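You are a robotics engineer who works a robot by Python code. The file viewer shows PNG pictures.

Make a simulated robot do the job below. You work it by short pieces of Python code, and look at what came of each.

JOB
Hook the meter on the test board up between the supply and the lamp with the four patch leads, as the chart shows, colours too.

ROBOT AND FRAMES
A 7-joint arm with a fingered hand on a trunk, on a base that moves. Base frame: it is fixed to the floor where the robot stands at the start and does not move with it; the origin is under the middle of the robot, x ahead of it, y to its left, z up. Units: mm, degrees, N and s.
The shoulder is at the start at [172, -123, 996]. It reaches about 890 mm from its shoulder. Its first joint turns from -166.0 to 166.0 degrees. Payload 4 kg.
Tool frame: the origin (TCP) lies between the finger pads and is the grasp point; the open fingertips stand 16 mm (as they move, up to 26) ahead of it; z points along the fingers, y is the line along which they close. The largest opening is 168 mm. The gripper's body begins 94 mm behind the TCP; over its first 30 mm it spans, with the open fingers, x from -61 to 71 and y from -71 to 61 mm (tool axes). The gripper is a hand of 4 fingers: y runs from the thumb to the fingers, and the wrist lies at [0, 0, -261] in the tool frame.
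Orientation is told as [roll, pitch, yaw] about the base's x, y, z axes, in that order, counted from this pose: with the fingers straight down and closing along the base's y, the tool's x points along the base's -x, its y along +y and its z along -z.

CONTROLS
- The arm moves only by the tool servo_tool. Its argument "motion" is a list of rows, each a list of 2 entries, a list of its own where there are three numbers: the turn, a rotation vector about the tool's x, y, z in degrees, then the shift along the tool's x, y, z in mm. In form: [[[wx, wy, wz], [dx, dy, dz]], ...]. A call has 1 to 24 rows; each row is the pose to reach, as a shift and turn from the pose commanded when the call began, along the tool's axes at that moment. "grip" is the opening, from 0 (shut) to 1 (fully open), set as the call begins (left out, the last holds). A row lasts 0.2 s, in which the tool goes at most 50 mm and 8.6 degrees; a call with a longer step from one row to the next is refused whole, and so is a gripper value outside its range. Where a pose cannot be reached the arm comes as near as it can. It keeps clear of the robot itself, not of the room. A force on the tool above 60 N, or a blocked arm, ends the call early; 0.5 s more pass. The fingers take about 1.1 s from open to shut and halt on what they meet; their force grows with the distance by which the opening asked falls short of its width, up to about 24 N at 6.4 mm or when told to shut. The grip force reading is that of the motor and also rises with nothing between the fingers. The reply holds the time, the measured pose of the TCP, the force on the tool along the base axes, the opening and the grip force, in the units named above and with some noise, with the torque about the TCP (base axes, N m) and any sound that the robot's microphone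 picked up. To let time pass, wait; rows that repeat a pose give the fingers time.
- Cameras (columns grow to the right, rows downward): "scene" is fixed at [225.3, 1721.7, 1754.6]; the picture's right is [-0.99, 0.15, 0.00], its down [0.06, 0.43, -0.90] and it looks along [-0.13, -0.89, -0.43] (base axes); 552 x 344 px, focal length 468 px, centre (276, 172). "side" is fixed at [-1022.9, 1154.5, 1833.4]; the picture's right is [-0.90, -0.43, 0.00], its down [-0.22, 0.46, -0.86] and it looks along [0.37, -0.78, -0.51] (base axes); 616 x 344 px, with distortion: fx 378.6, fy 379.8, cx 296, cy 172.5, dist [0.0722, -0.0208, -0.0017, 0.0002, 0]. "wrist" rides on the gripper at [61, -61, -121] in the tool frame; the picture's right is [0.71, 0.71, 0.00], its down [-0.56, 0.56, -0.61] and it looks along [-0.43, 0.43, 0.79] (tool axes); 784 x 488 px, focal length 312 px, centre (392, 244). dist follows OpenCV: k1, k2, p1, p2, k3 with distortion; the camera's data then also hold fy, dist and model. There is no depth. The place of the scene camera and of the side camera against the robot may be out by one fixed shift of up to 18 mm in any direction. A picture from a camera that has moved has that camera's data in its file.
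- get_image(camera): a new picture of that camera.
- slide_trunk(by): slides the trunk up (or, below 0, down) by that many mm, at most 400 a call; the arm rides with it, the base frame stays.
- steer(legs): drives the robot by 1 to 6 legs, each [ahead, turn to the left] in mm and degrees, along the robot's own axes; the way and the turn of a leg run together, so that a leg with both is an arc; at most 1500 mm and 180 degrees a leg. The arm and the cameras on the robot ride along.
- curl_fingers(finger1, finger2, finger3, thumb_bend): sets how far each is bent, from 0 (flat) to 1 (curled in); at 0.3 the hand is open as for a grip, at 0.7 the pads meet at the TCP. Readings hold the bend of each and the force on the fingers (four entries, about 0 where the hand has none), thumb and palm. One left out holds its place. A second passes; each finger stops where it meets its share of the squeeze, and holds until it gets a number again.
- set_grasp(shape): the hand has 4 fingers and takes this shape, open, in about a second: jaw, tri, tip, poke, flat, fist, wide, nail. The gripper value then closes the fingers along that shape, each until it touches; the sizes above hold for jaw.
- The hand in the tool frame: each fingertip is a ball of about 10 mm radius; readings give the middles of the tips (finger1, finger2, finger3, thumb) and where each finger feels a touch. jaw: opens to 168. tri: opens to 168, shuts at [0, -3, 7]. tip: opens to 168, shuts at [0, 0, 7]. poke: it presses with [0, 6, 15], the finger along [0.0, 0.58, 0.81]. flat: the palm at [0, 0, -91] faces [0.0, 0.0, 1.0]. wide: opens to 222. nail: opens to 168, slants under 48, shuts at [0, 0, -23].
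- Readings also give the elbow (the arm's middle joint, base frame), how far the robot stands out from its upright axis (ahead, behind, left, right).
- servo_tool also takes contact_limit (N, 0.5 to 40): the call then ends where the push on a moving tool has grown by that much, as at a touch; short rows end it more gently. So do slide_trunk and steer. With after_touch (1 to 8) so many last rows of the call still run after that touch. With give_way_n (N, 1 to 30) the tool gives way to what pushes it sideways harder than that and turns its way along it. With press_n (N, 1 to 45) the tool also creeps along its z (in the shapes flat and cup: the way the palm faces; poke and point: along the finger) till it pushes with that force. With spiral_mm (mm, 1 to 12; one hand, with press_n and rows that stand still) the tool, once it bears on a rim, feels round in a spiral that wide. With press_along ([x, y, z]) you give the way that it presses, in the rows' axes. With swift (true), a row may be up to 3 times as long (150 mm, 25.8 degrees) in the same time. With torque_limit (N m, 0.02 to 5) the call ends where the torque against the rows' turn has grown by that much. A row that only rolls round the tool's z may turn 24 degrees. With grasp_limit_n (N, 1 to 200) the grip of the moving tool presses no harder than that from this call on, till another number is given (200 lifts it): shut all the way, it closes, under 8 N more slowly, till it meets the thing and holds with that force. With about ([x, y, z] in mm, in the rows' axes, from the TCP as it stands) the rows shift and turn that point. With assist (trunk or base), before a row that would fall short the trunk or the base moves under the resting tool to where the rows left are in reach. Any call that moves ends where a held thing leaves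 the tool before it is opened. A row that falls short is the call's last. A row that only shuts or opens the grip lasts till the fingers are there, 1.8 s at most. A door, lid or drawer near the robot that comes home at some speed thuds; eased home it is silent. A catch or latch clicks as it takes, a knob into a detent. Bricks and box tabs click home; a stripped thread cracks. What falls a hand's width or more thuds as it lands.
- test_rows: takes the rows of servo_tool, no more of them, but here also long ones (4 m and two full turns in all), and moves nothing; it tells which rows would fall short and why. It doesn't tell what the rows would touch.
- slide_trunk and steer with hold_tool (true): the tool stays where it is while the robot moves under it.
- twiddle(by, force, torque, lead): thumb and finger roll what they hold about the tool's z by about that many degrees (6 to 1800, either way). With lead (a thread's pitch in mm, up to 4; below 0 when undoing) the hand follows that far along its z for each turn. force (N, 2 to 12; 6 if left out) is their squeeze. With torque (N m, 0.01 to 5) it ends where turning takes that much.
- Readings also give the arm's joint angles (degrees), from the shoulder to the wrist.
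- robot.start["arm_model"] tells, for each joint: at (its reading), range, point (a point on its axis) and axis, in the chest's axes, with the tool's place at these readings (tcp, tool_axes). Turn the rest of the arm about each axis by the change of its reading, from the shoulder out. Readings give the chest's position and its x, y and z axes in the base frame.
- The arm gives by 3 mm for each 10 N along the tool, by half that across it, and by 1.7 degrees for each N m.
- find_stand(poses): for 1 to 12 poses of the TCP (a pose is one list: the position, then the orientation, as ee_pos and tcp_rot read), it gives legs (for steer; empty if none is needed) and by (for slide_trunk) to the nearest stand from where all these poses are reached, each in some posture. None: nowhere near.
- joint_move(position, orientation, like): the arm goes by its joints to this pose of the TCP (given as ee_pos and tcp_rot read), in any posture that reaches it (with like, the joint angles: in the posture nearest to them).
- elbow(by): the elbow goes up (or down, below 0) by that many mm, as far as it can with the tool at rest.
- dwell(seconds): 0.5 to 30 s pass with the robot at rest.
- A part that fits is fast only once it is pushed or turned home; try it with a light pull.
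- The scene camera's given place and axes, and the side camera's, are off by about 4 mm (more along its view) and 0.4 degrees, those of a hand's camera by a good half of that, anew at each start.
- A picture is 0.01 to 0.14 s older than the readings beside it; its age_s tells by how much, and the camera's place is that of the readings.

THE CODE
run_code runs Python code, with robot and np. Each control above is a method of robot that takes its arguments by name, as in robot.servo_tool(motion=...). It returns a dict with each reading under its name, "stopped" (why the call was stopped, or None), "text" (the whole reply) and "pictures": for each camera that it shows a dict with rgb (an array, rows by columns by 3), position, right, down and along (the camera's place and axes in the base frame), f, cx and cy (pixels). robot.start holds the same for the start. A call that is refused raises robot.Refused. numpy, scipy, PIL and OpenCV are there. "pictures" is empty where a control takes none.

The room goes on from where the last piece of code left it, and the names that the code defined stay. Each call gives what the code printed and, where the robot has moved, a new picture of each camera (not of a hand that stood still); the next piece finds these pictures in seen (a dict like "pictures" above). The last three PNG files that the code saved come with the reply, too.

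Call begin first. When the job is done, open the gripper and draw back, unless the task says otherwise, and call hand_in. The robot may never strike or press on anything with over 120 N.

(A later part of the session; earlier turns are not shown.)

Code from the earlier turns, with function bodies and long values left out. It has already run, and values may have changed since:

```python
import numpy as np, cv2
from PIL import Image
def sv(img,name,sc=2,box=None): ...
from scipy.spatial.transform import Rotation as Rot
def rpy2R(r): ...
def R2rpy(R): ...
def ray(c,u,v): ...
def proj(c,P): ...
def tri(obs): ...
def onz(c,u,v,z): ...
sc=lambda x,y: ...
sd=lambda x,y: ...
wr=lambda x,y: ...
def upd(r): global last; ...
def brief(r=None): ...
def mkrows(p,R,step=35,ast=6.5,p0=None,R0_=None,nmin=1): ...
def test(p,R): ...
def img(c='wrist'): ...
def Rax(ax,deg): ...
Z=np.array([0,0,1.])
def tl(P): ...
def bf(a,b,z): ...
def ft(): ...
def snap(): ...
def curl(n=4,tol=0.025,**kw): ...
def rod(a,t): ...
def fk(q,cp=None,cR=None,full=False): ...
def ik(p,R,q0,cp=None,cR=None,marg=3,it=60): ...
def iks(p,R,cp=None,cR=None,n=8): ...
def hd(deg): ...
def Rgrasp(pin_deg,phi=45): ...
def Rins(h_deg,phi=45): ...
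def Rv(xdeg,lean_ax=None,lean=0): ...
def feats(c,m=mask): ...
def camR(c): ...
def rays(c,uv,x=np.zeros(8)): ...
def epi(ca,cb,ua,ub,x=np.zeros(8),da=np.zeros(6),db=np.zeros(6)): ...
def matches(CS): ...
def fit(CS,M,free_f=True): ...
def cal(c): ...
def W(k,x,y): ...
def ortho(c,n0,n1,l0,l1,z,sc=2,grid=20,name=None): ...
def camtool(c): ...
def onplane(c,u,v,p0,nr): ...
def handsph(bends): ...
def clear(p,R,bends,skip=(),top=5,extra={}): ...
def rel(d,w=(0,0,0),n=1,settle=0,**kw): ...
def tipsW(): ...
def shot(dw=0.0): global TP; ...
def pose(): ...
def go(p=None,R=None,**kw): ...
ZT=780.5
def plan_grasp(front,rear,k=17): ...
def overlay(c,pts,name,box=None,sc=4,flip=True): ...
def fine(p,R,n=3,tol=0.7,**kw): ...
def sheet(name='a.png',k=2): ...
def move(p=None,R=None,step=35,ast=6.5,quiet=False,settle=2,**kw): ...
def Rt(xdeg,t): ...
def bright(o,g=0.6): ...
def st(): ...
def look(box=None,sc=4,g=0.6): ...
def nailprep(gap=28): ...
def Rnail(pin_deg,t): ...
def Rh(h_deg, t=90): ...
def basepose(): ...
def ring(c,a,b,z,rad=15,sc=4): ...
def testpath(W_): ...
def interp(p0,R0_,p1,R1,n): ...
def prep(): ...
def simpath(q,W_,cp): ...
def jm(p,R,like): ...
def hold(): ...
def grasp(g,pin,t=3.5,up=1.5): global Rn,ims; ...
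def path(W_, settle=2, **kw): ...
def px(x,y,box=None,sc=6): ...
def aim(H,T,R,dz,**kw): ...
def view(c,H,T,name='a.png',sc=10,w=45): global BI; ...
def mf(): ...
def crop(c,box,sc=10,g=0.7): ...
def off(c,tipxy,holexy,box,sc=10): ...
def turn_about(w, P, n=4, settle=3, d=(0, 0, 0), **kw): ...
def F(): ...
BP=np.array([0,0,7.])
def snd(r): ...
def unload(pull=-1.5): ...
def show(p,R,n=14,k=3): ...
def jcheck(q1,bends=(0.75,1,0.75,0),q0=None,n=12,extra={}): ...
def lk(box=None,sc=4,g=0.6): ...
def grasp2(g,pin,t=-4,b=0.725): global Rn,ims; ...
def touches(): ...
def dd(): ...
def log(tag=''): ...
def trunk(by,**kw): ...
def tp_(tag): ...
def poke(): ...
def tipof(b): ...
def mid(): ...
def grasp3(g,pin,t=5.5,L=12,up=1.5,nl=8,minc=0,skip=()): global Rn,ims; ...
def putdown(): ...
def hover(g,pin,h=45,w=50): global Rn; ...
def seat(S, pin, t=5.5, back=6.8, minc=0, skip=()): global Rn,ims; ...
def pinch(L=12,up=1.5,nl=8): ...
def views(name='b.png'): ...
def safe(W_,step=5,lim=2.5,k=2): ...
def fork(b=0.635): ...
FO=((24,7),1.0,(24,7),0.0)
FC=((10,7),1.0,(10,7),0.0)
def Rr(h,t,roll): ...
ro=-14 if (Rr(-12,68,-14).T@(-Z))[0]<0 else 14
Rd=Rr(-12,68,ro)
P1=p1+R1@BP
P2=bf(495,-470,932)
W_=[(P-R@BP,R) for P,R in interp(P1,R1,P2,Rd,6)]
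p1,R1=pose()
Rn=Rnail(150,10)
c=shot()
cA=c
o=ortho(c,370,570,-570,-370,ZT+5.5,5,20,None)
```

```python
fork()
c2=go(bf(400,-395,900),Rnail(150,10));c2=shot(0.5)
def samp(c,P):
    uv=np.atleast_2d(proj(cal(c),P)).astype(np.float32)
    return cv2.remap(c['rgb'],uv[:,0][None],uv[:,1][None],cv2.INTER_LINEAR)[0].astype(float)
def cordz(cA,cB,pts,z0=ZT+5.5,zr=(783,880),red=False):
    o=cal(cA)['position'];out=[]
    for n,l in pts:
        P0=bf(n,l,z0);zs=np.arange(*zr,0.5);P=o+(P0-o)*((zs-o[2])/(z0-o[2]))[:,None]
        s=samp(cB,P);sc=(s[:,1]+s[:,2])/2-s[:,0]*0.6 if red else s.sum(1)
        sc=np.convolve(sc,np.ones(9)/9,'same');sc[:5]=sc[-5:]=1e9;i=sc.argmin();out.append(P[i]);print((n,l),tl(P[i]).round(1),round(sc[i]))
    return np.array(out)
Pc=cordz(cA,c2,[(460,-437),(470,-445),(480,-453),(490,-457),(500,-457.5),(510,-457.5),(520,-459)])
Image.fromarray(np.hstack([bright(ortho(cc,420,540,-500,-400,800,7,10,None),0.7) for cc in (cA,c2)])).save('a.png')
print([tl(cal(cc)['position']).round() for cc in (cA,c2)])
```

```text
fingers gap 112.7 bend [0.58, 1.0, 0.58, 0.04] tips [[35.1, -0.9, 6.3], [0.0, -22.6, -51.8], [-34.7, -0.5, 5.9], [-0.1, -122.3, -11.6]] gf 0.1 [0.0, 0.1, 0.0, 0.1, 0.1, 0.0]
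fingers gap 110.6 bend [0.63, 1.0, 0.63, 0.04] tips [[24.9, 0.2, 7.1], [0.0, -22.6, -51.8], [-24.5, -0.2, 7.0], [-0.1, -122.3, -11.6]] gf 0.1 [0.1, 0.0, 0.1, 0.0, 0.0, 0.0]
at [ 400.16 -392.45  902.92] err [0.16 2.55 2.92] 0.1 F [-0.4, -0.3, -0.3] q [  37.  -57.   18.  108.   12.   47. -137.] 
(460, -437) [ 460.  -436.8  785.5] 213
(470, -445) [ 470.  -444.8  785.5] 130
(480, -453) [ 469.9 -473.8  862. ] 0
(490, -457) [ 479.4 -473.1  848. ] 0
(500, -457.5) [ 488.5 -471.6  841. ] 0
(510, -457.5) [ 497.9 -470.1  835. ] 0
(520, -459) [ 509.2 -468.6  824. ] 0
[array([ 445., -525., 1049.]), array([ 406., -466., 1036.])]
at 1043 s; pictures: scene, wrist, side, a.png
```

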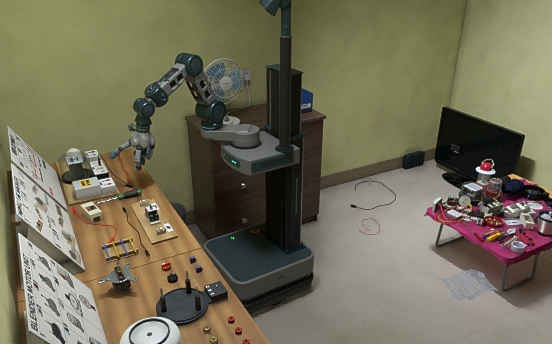

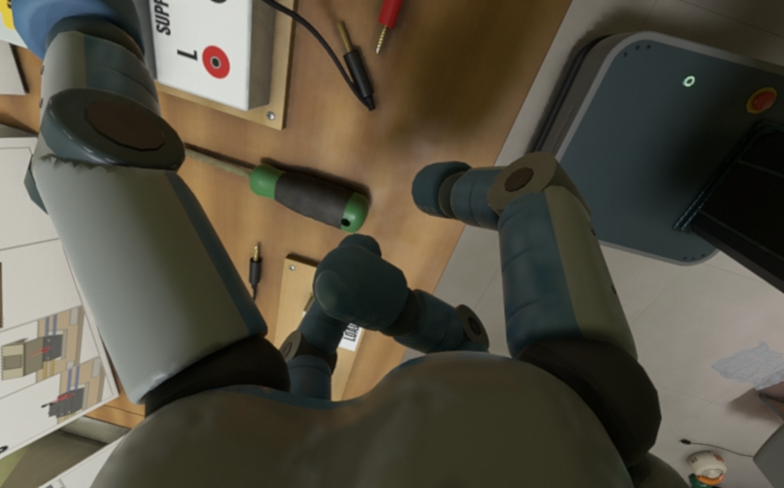

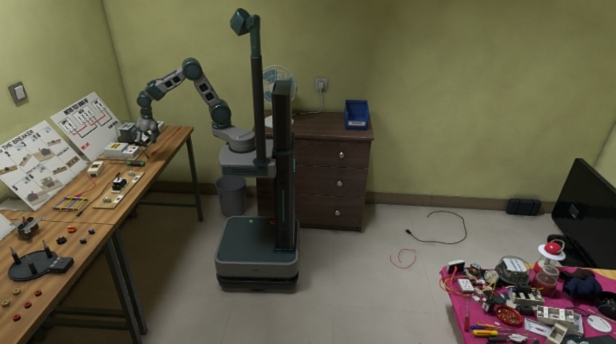

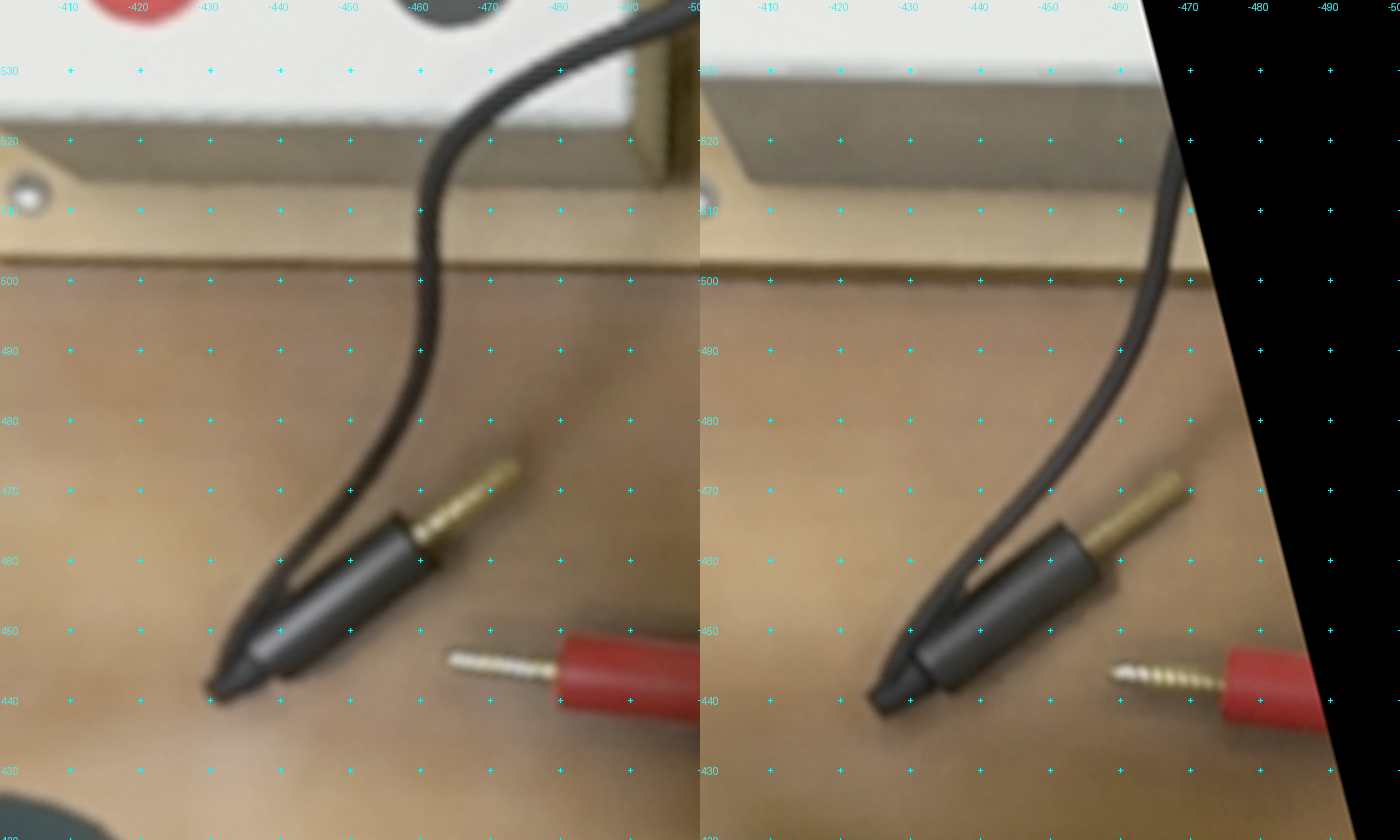

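```python
Rc_=Rnail(155,25);G=bf(482,-458,803)+Rc_[:,2]*1.5
print(clear(G-Rc_@BP,Rc_,FO,top=3))
W_=[(G-Rc_@BP-60*Rc_[:,2],Rc_),(G-Rc_@BP,Rc_)]
print(testpath(W_))
c=path(W_[:1]);ims=[];BG=(310,130,490,310);lk()
c=fine(G-Rc_@BP,Rc_,tol=1.2,n=3)
def zmarks(c,box=None,sc=4):
    box=box or BG
    P=[c['tp']+c['tR']@np.array([0,y,z]) for y in (-25,-15,15,25) for z in (2,7,12)]
    return bright(overlay(c,P,None,box,sc),0.6)
ims.append(zmarks(c))
upd(robot.curl_fingers(finger1=0.68,finger3=0.68));c=shot(0.5);log();ims.append(zmarks(c))
sheet(k=2)
```

```text
[(6.7, 'board', 'f3tip'), (11.6, 'table', 'f1tip'), (11.6, 'table', 'f3tip')]
every row is in reach
at [ 458.67 -446.44  860.77] err [ 1.76 -0.14 -1.6 ] 0.2 q [  40.  -58.   25.  112.   19.   23. -145.] hold 0.0 chest 1060.3
  tips [[23.8, -0.1, 6.8], [0.0, -22.6, -51.8], [-24.5, -0.2, 7.0], [-0.1, -122.3, -11.6]] ff [0.0, 0.0, 0.0, 0.1, 0.0] gf 0.1 F [-0.1, -0.4, -0.9] [0.15, -0.08, -0.08] 
  touch 
at [ 480.17 -456.76  808.69] err [0.27 0.26 0.71] F [-0.1, 0.2, -0.2] q [  43.  -58.   37.  106.   17.   17. -145.] 
 z 809.0 tips [13.9, 0.4, 5.9] [-13.8, -0.7, 5.9] d [None, None] ff 0.0 0.0 0.0 Fz -0.1
at 1047 s; pictures: scene, wrist, side, a.png
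```

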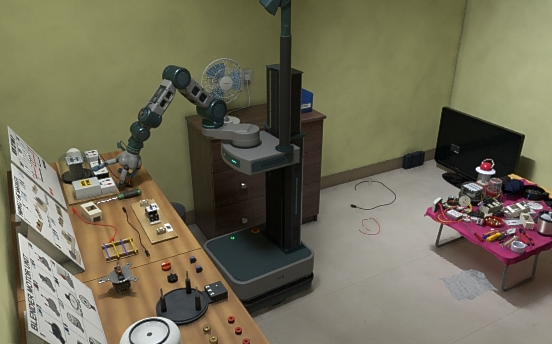

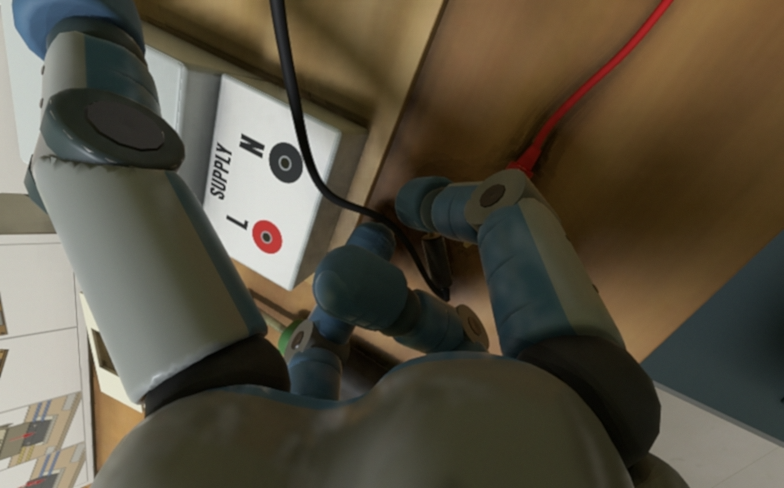

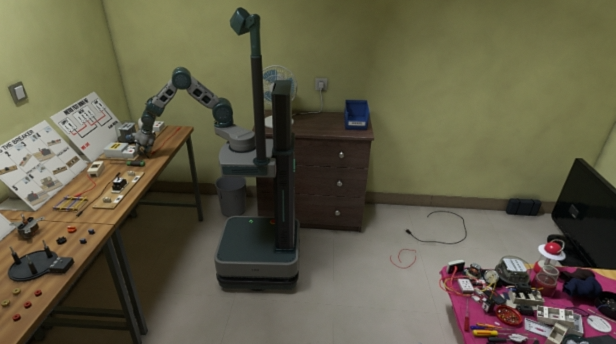

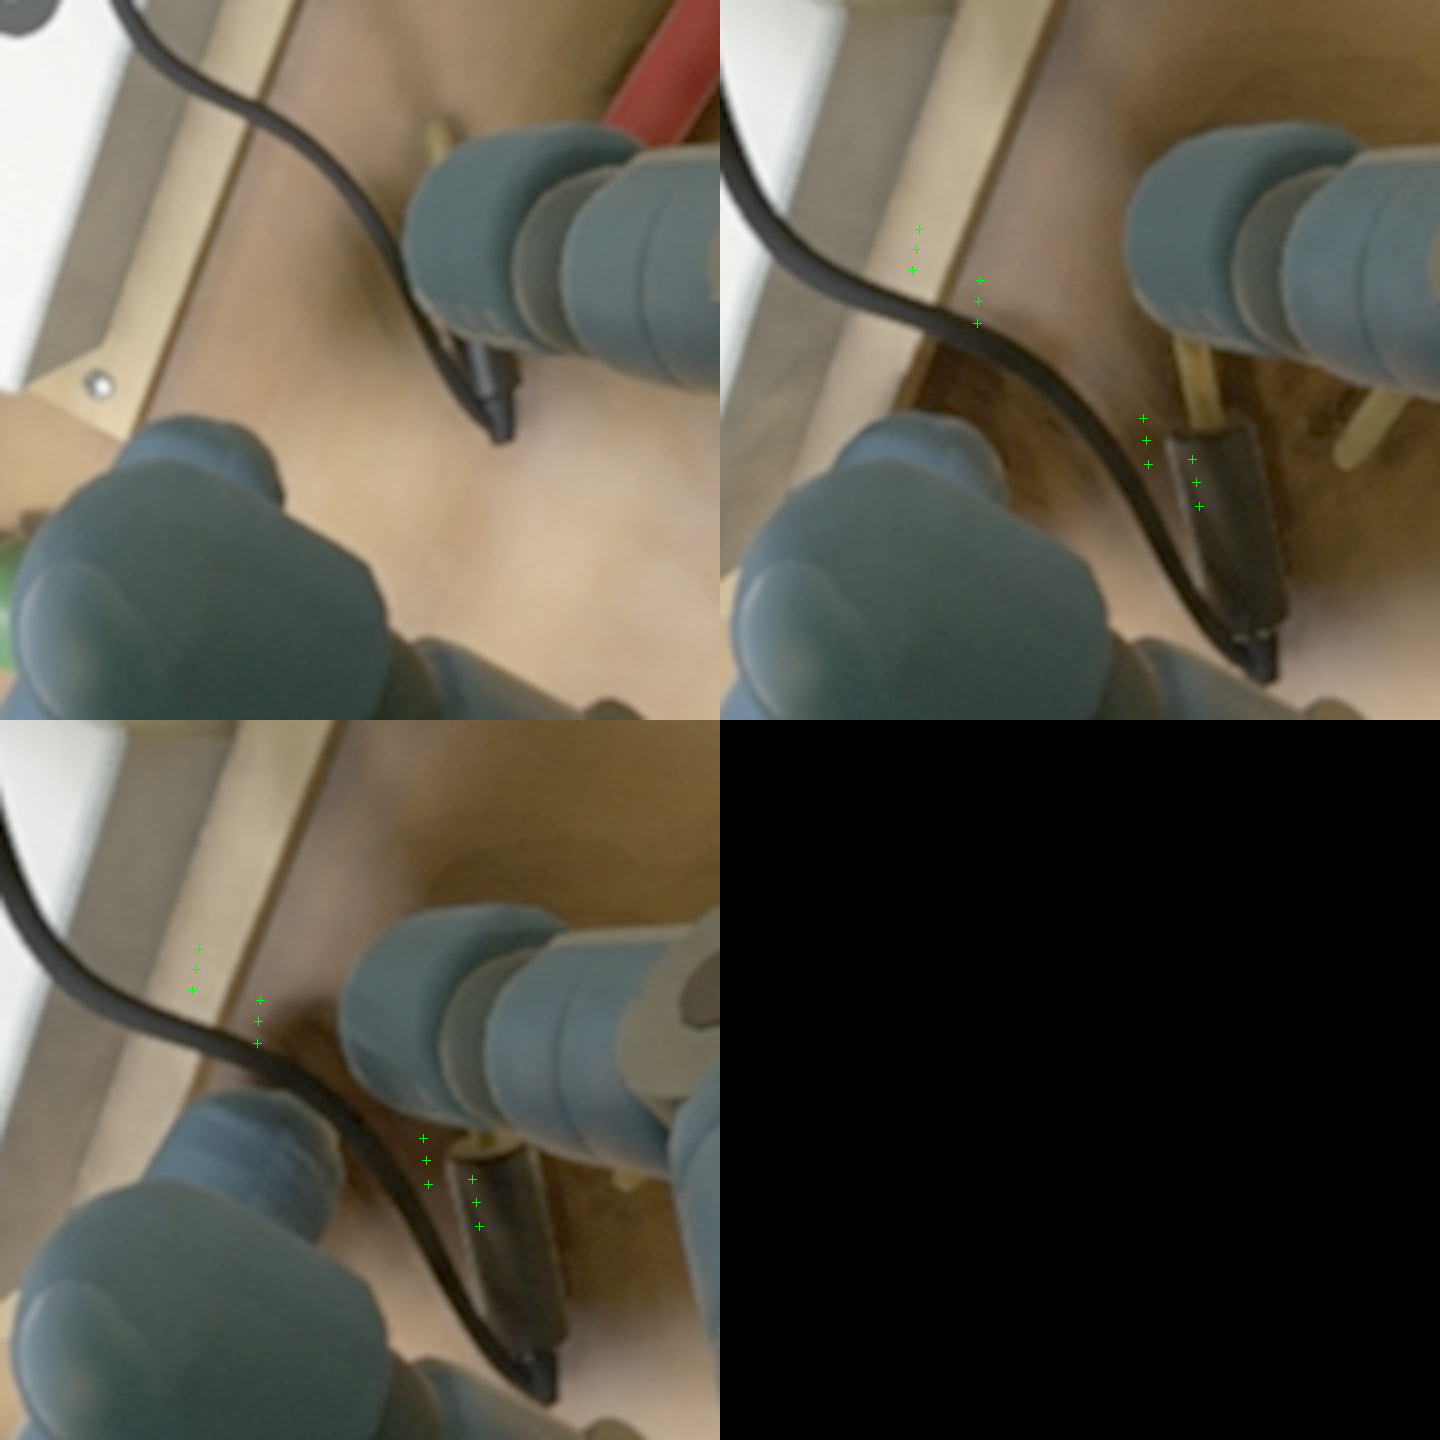

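```python
ims=[]
rel(-1.5*Rc_[:,2],n=1,settle=1)
upd(robot.curl_fingers(finger1=0.72,finger3=0.72));c=shot(0.5);log();ims.append(zmarks(c))
for dz in (15,20,20):
    rel(dz*Z,n=6,settle=2);log(dz);c=shot();ims.append(zmarks(c))
sheet(k=2);views()
```

```text
z 811.1 tips [8.9, -0.2, 5.3] [-7.7, 0.0, 5.0] d [None, None] ff 0.1 0.0 0.0 Fz -0.4 
15 z 824.6 tips [8.3, 0.2, 5.4] [-7.7, 0.0, 5.0] d [None, None] ff 0.1 0.1 0.0 Fz 0.5 
20 z 846.7 tips [8.3, 0.2, 5.4] [-7.7, 0.0, 5.0] d [None, None] ff 0.1 0.1 0.0 Fz -0.8 
20 z 864.3 tips [8.3, 0.2, 5.4] [-7.7, 0.0, 5.0] d [None, None] ff 0.1 0.1 0.0 Fz -0.2
at 1055 s; pictures: scene, wrist, side, a.png, b.png
```

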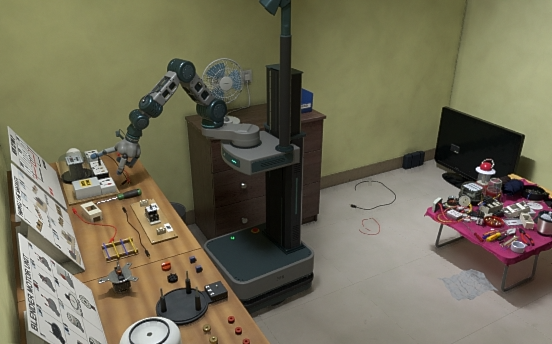

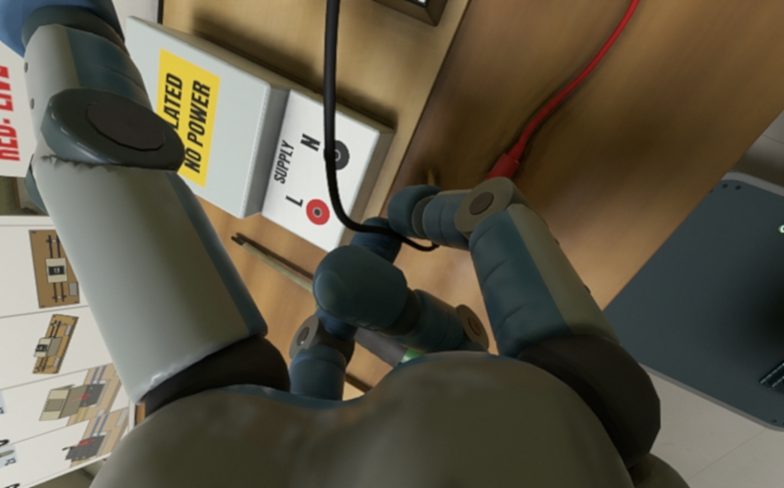

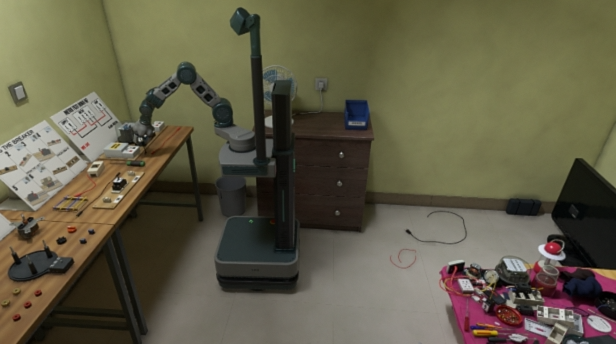

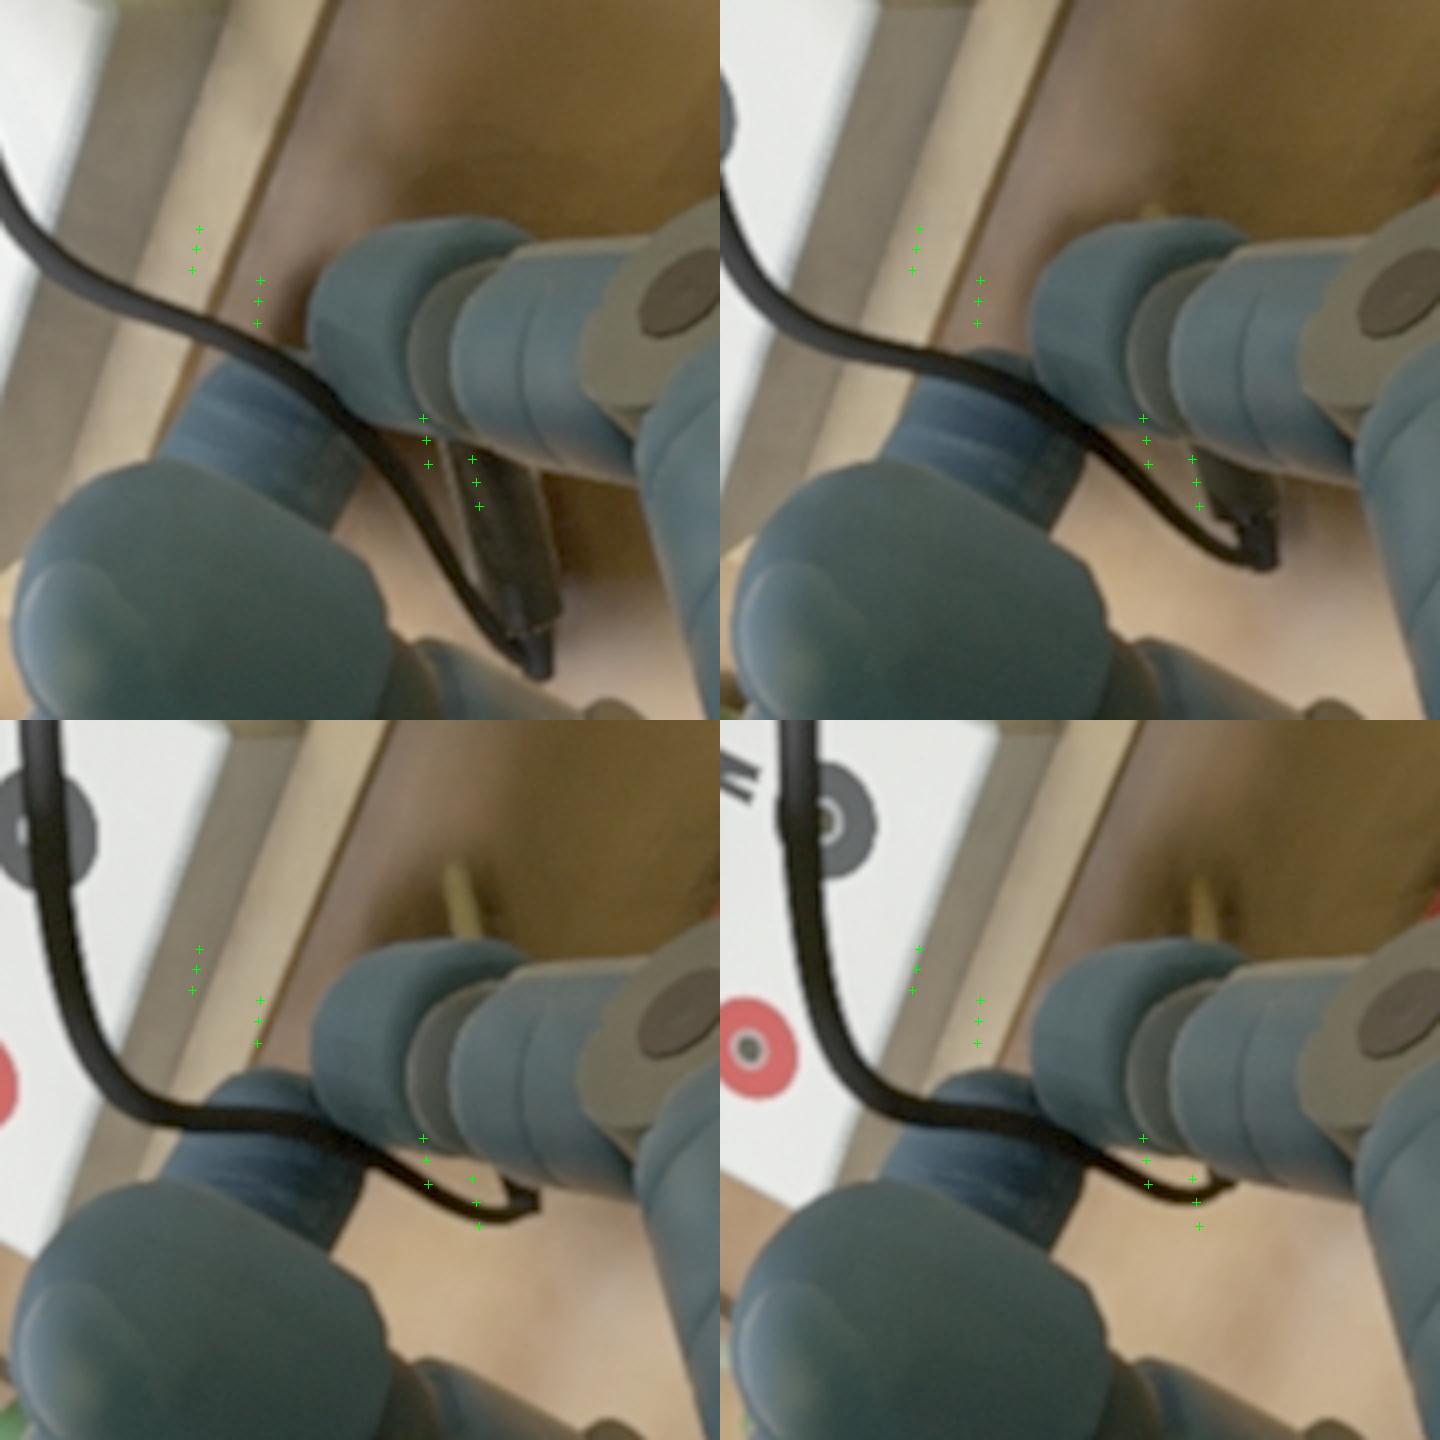

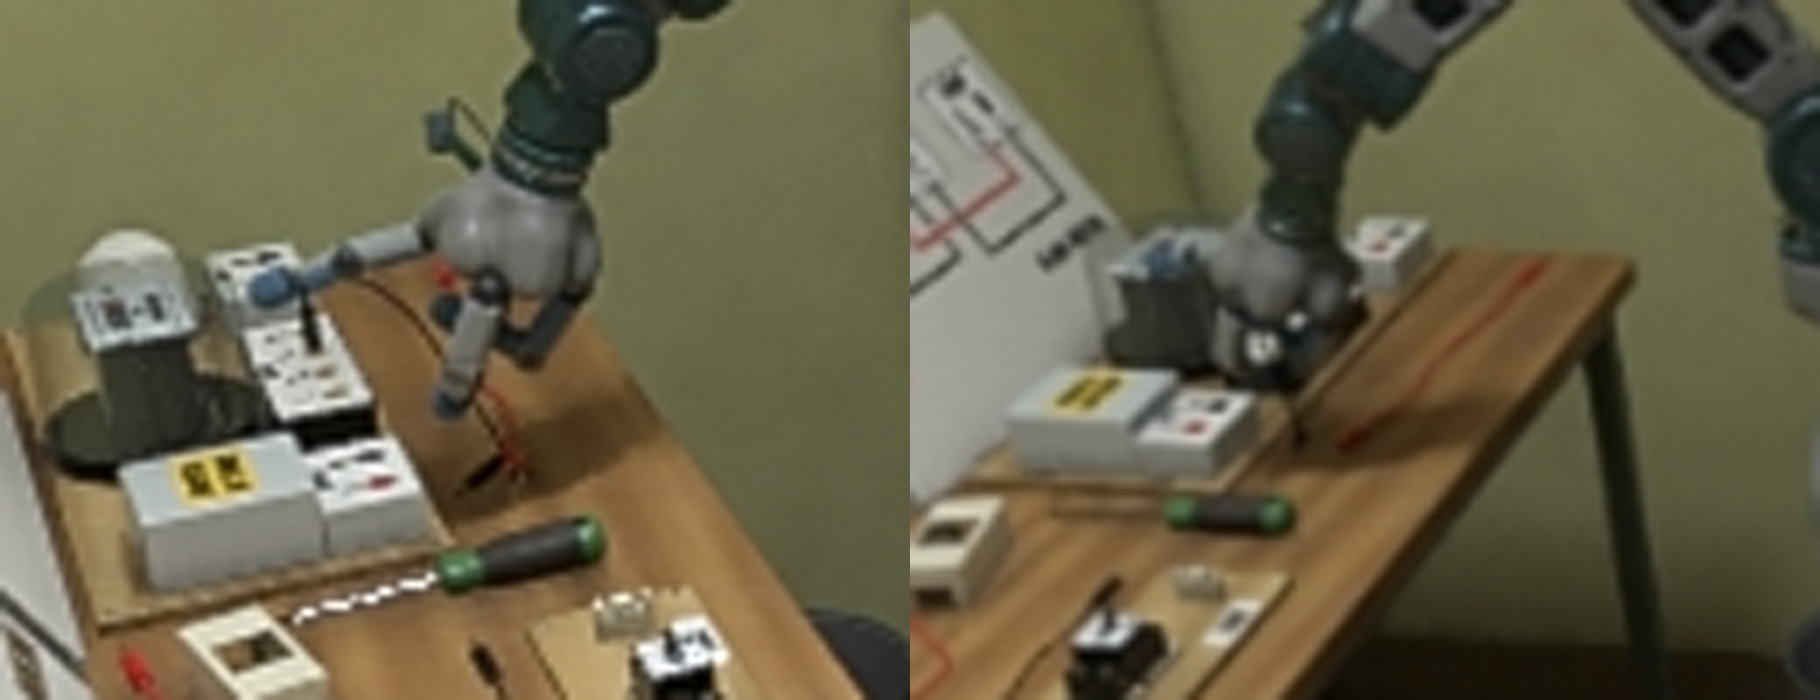

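```python
def Rg(h,g):
    # tool frame with gravity along g (tool axes) and the hand's lean toward heading h
    g=np.array(g,float);g/=np.linalg.norm(g)
    a=np.array([0,-1.,0]);a=a-g*(a@g);a/=np.linalg.norm(a)   # thumb direction, level
    A=np.array([a,np.cross(-g,a),-g]).T;B=np.array([hd(h),hd(h+90),Z]).T
    return B@A.T
ct=camtool(c)
for g in [(-0.35,0.5,0.8),(-0.3,0.6,0.74),(-0.25,0.7,0.67),(-0.25,0.8,0.55)]:
    g=np.array(g)/np.linalg.norm(g);print(g.round(2),proj(ct,BP+120*g).round(),proj(ct,BP+65*g).round())
Rd=Rg(-20,(-0.27,0.68,0.68))
p1,R1=pose();P1=p1+R1@BP
Pa=P1+60*Z;P2=bf(490,-470,950)
W_=[(Pa-R1@BP,R1)]+[(P-R@BP,R) for P,R in interp(Pa,R1,P2,Rd,4)]
print(testpath(W_+[(bf(545,-469,930)-Rd@BP,Rd)]))
c=path(W_,step=5,settle=2);c=shot(1.5);print(F());Image.fromarray(crop(c,(300,130,540,370),5,0.65)).save('a.png');views()
```

```text
[-0.35  0.5   0.8 ] [408. 230.] [404. 228.]
[-0.3   0.6   0.74] [423. 238.] [414. 233.]
[-0.25  0.7   0.67] [438. 248.] [424. 240.]
[-0.25  0.8   0.55] [449. 266.] [432. 252.]
every row is in reach
at [ 487.46 -464.19  954.98] err [0.74 1.87 0.22] 0.2 q [  28.  -60.   27.  105.   55.   27. -153.] hold 0.0 chest 1062.1
[-0.  -0.1  0. ]
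at 1061 s; pictures: scene, wrist, side, a.png, b.png
```

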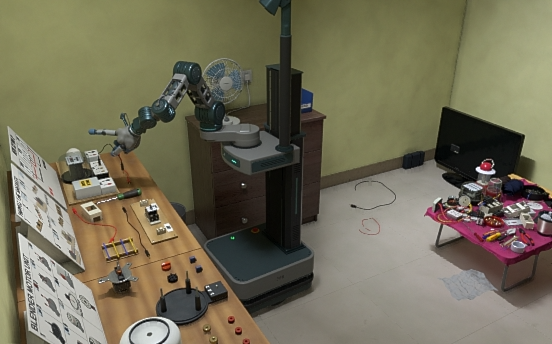

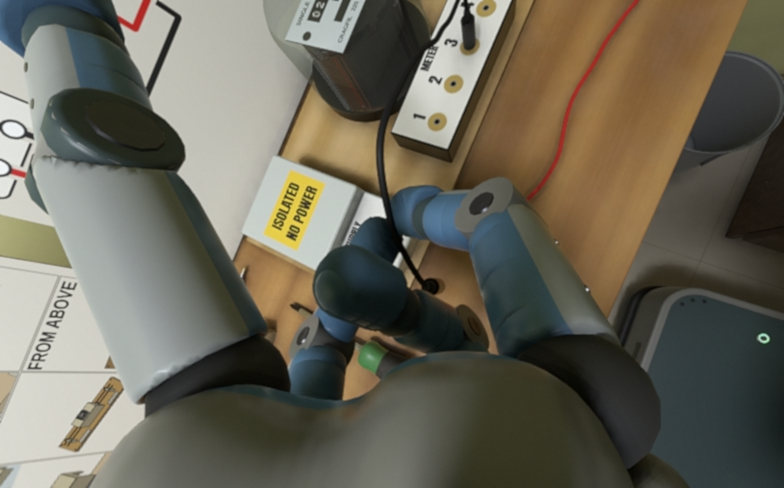

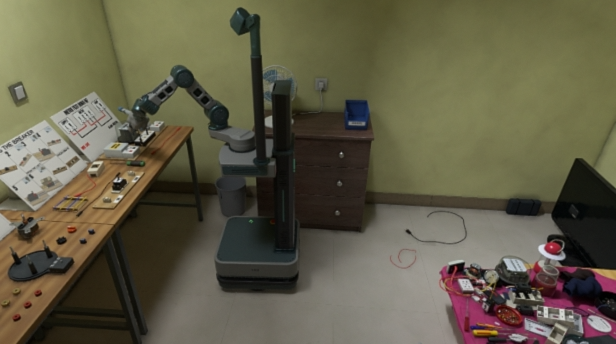

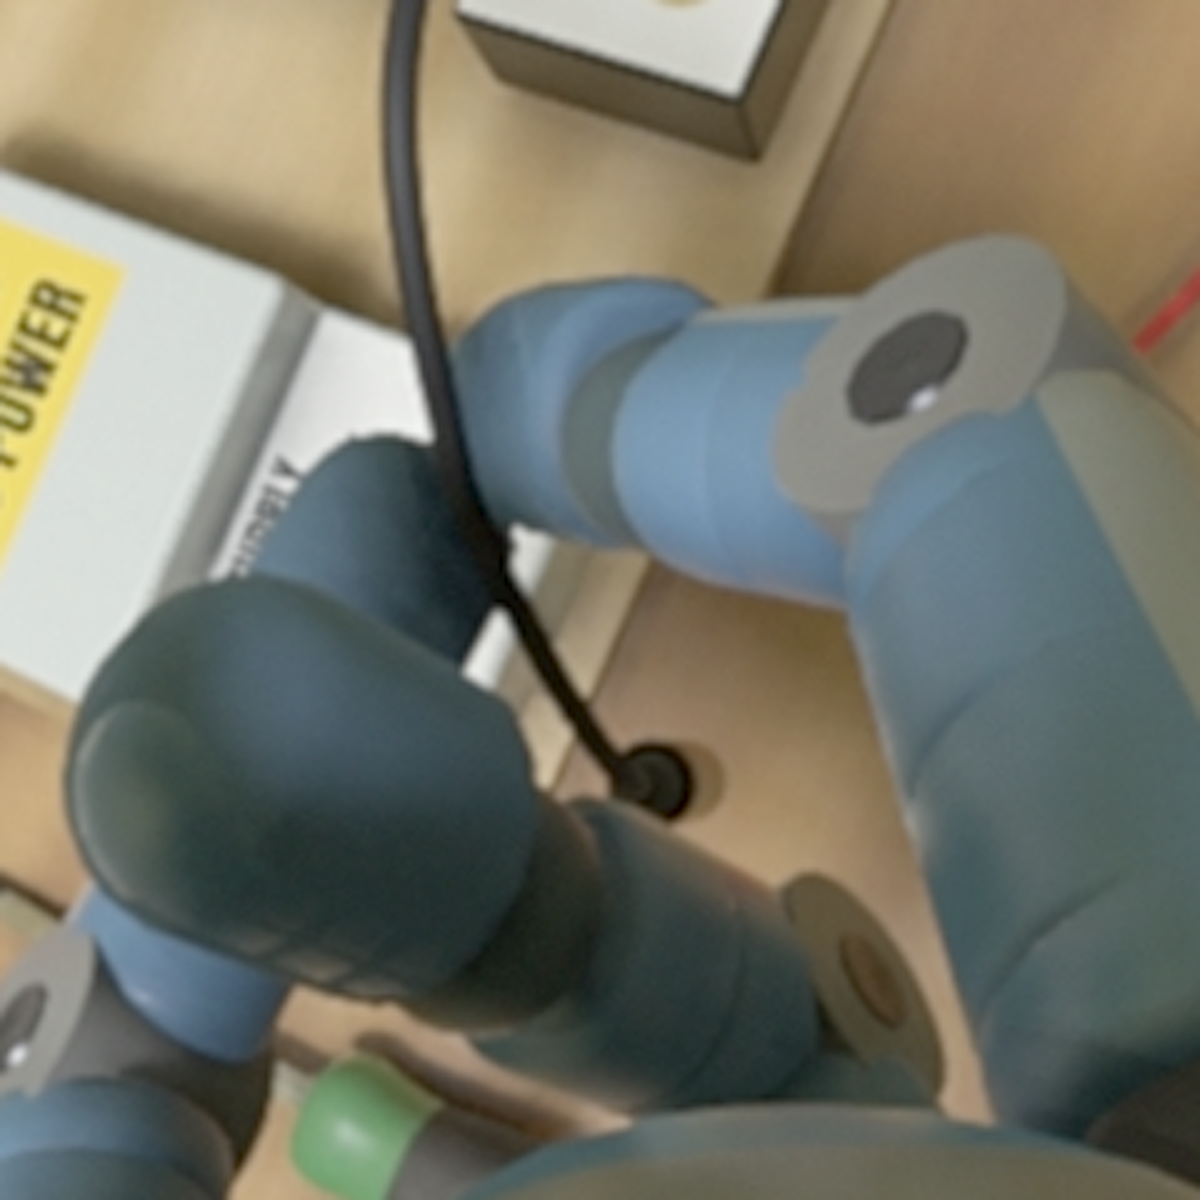

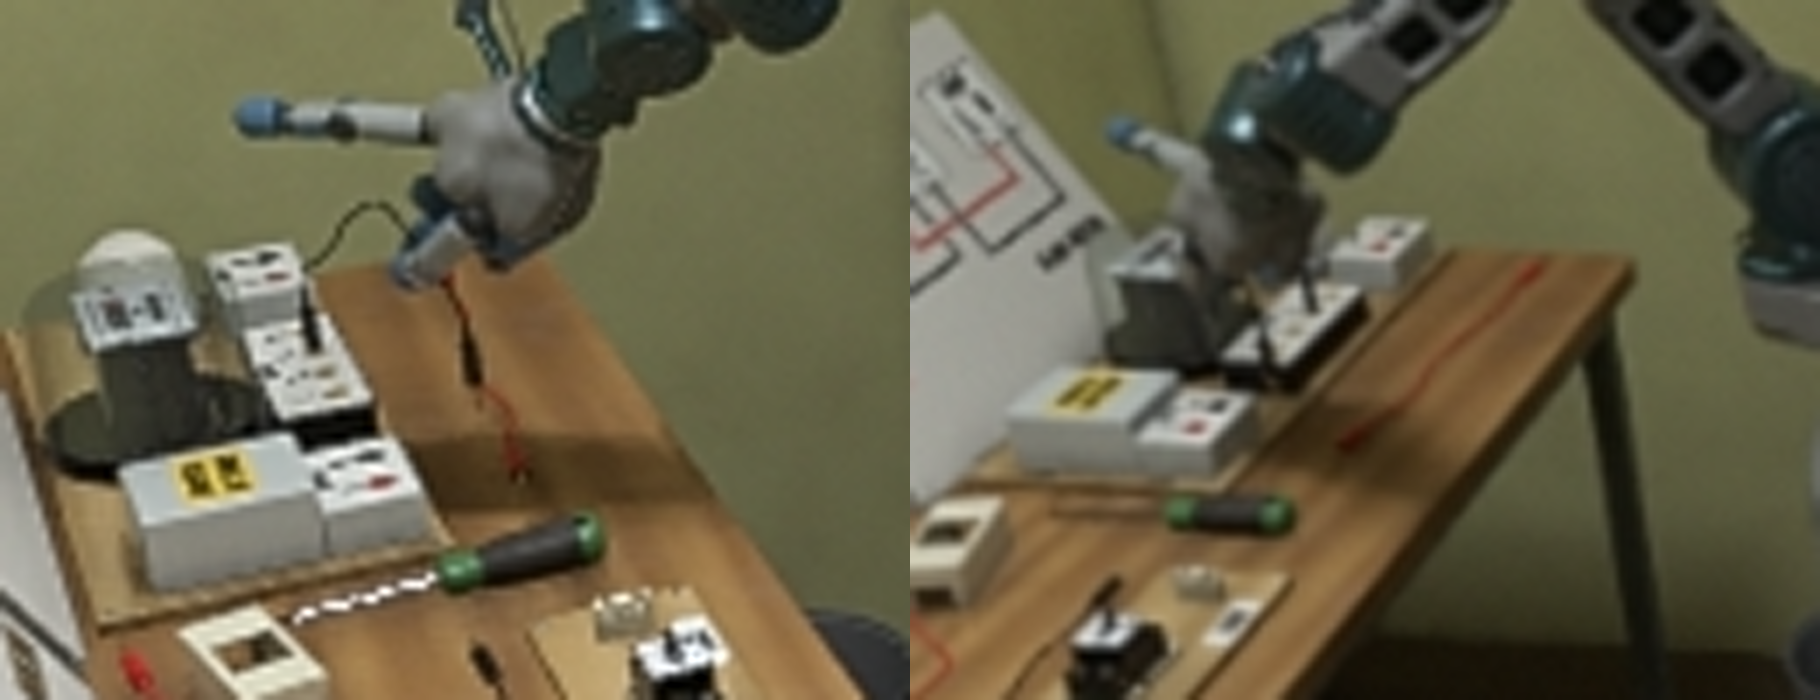

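```python
cc=cal(c);print('cam',tl(cc['position']).round(1),'nadir px',proj(cc,cc['position']-200*Z).round(1))
u,v=px(655,782,(300,130),5);print(u,v)
for z in (820,840,860,880):print(z,tl(onz(cc,u,v,z)).round(1))
sc_=seen['scene'] if False else img('scene')
o,d=ray(sc_,55+481/7,115+405/7);o2,d2=ray(cc,u,v)
A=np.array([d,-d2]).T;t=np.linalg.lstsq(A,o2-o,rcond=None)[0];print(tl(o+d*t[0]).round(1),tl(o2+d2*t[1]).round(1))
print('M3 plug top/bottom in scene',(proj(sc_,np.array([bf(534,-653,823.4),bf(534,-653,853),bf(538,-429.4,823.4)]))-[55,115])*7)
```

```text
cam [ 439.8 -458.9 1099.2] nadir px [487.  280.4]
430.6 286.0
820 [ 482.2 -435.1  820. ]
840 [ 479.2 -436.8  840. ]
860 [ 476.1 -438.5  860. ]
880 [ 473.1 -440.2  880. ]
[ 491.1 -440.7  851.1] [ 477.7 -437.6  849.3]
M3 plug top/bottom in scene [[349.33 337.71]
 [342.46 298.17]
 [415.97 467.01]]
at 1061 s; pictures: none, as the robot has not moved
```

```python
ut,vt=px(712,778,(300,130),5)
o,d=ray(sc_,55+(481+32)/7,115+(405-12)/7);o2,d2=ray(cc,ut,vt)
A=np.array([d,-d2]).T;t=np.linalg.lstsq(A,o2-o,rcond=None)[0];tipw=o2+d2*t[1];print(tl(o+d*t[0]).round(1),tl(tipw).round(1))
D=tipw-c['tp'];print('tip-tcp',tl(D))
H=bf(538.5,-469.5,823.4)
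pt=H+14*Z-D
print(clear(pt,Rd,FC,top=2))
p1,R1=pose()
c=path([(np.r_[p1[:2],max(p1[2],pt[2])],Rd),(np.r_[pt[:2],max(p1[2],pt[2])],Rd),(pt,Rd)],step=4);c=shot(2.0)
BD=(400,245,480,325)
ims=[bright(overlay(c,[H],None,BD,10),0.7)];c=shot(0.7);ims.append(bright(overlay(c,[H],None,BD,10),0.7));sheet(k=2);views()
```

```text
[ 470.2 -442.4  853.9] [ 469.1 -442.1  853.8]
tip-tcp [ -18.2    22.15 -101.06]
[(72.8, 'meter', 'f1tip'), (75.2, 'sup', 'f3tip')]
at [ 557.91 -491.82  939.01] err [ 1.21 -0.17  0.55] 0.4 q [  27.  -50.   39.   88.   52.   26. -161.] hold 0.0 chest 1062.2
at 1070 s; pictures: scene, wrist, side, a.png, b.png
```

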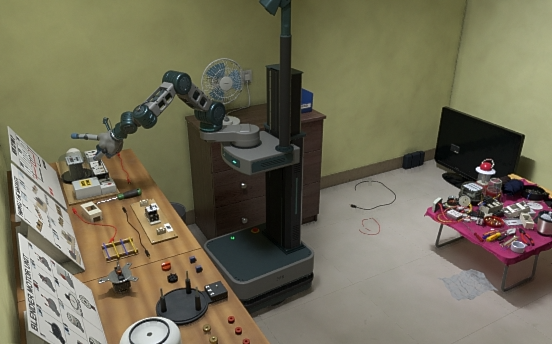

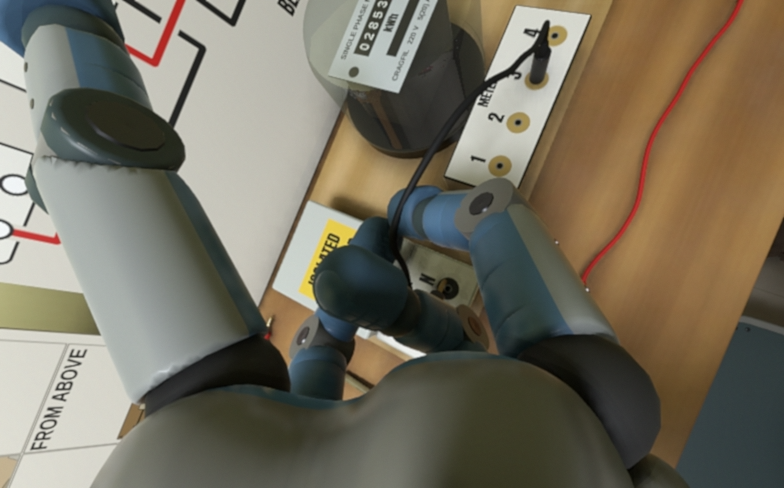

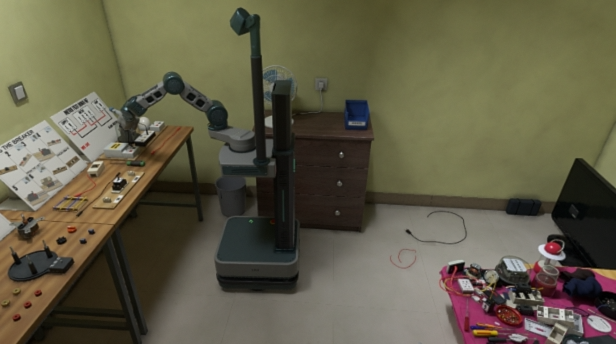

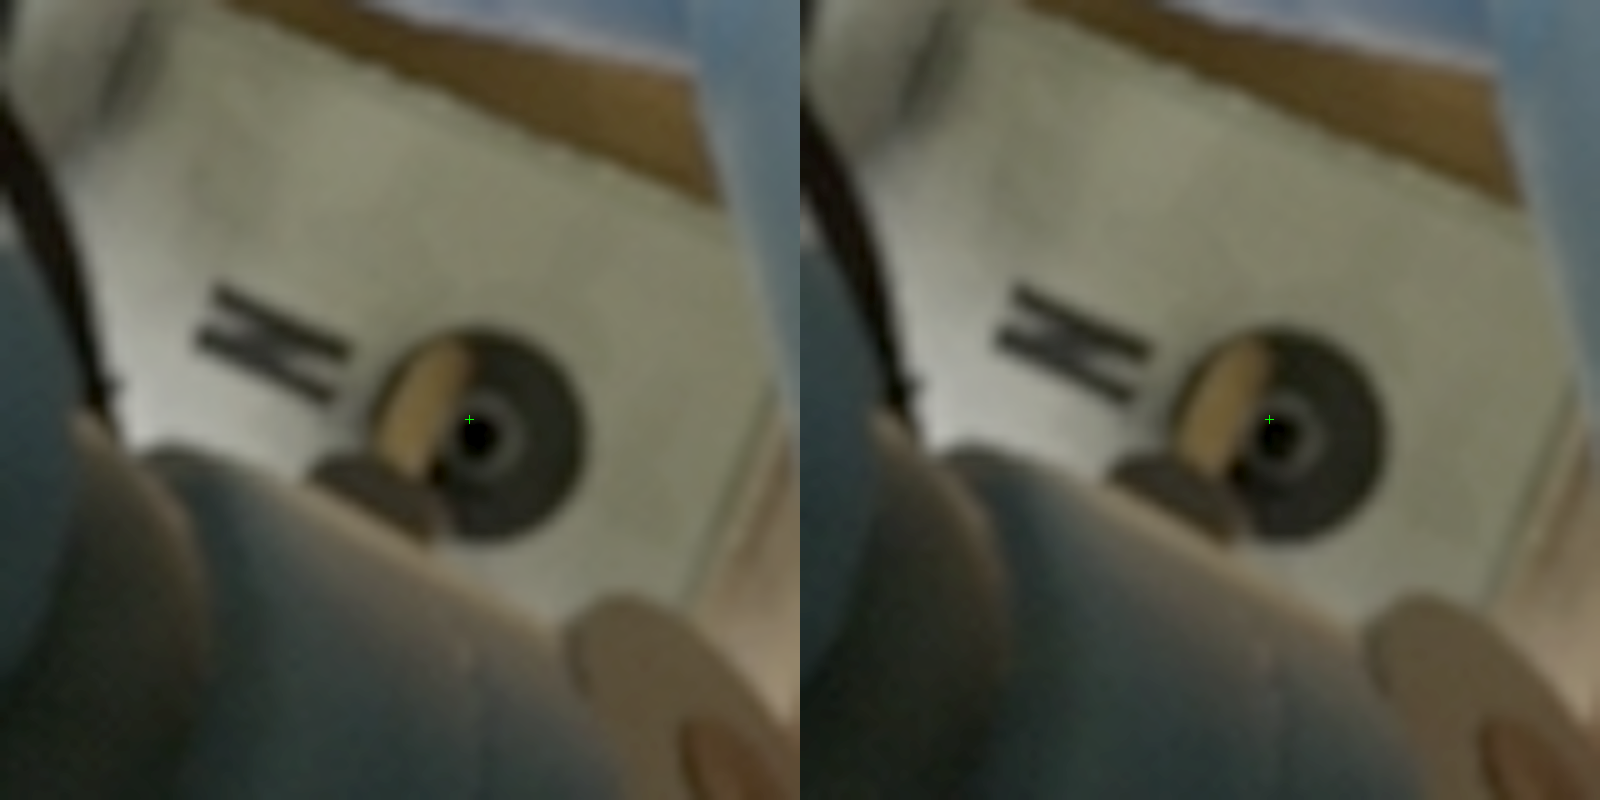

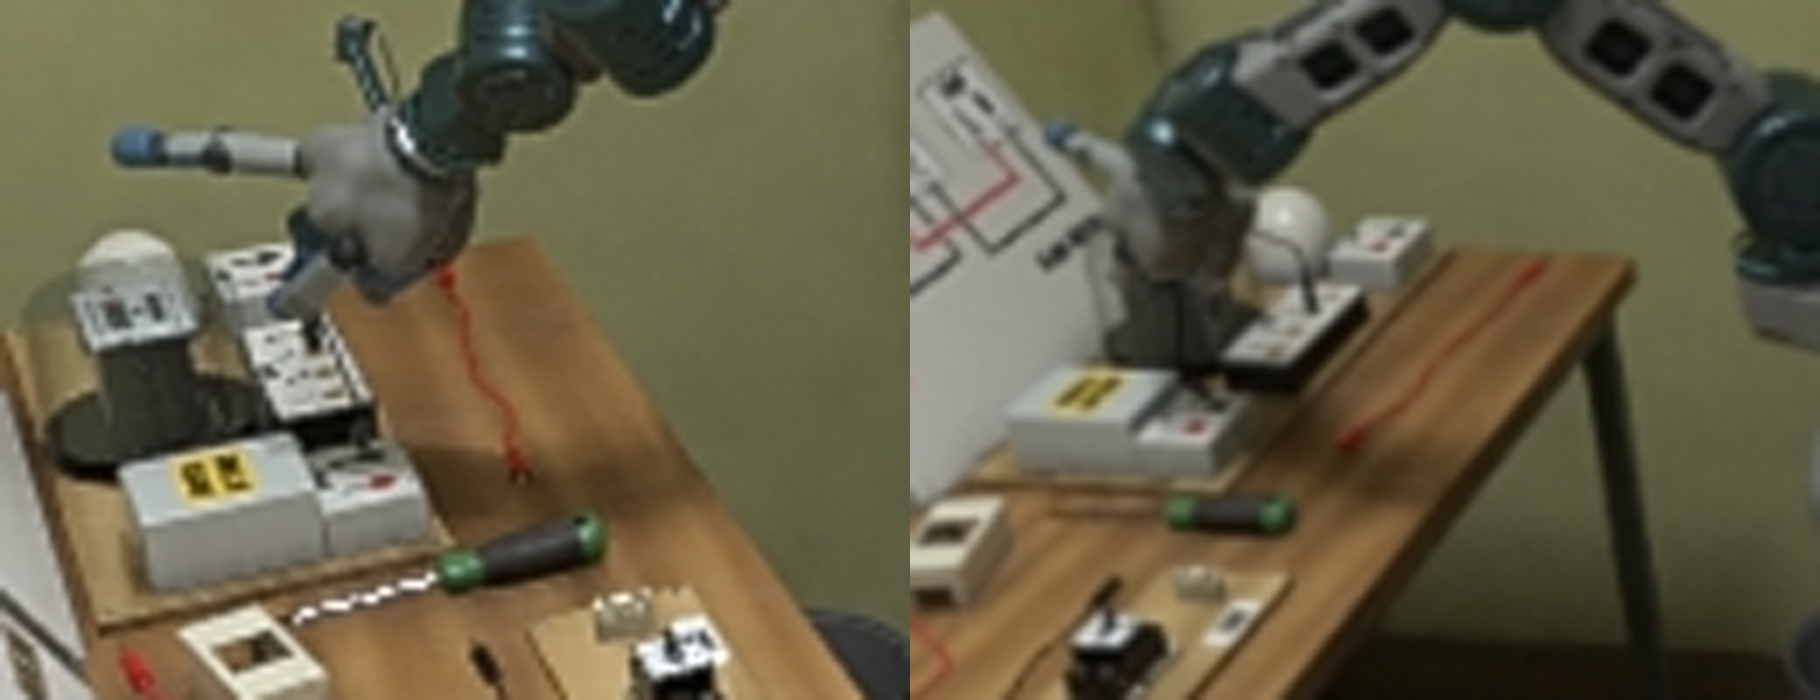

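```python
ims=[];BD=(385,240,485,340)
for i in range(4):
    trunk(7);c=shot(0.8);ims.append(bright(overlay(c,[H],None,BD,7),0.7));print(tl(c['tp']).round(1))
sheet(k=2);views()
```

```text
[ 557.9 -492.   946.4]
[ 558.9 -491.6  952.9]
[ 558.8 -491.5  958.8]
[ 558.2 -492.6  967.1]
at 1077 s; pictures: scene, wrist, side, a.png, b.png
```

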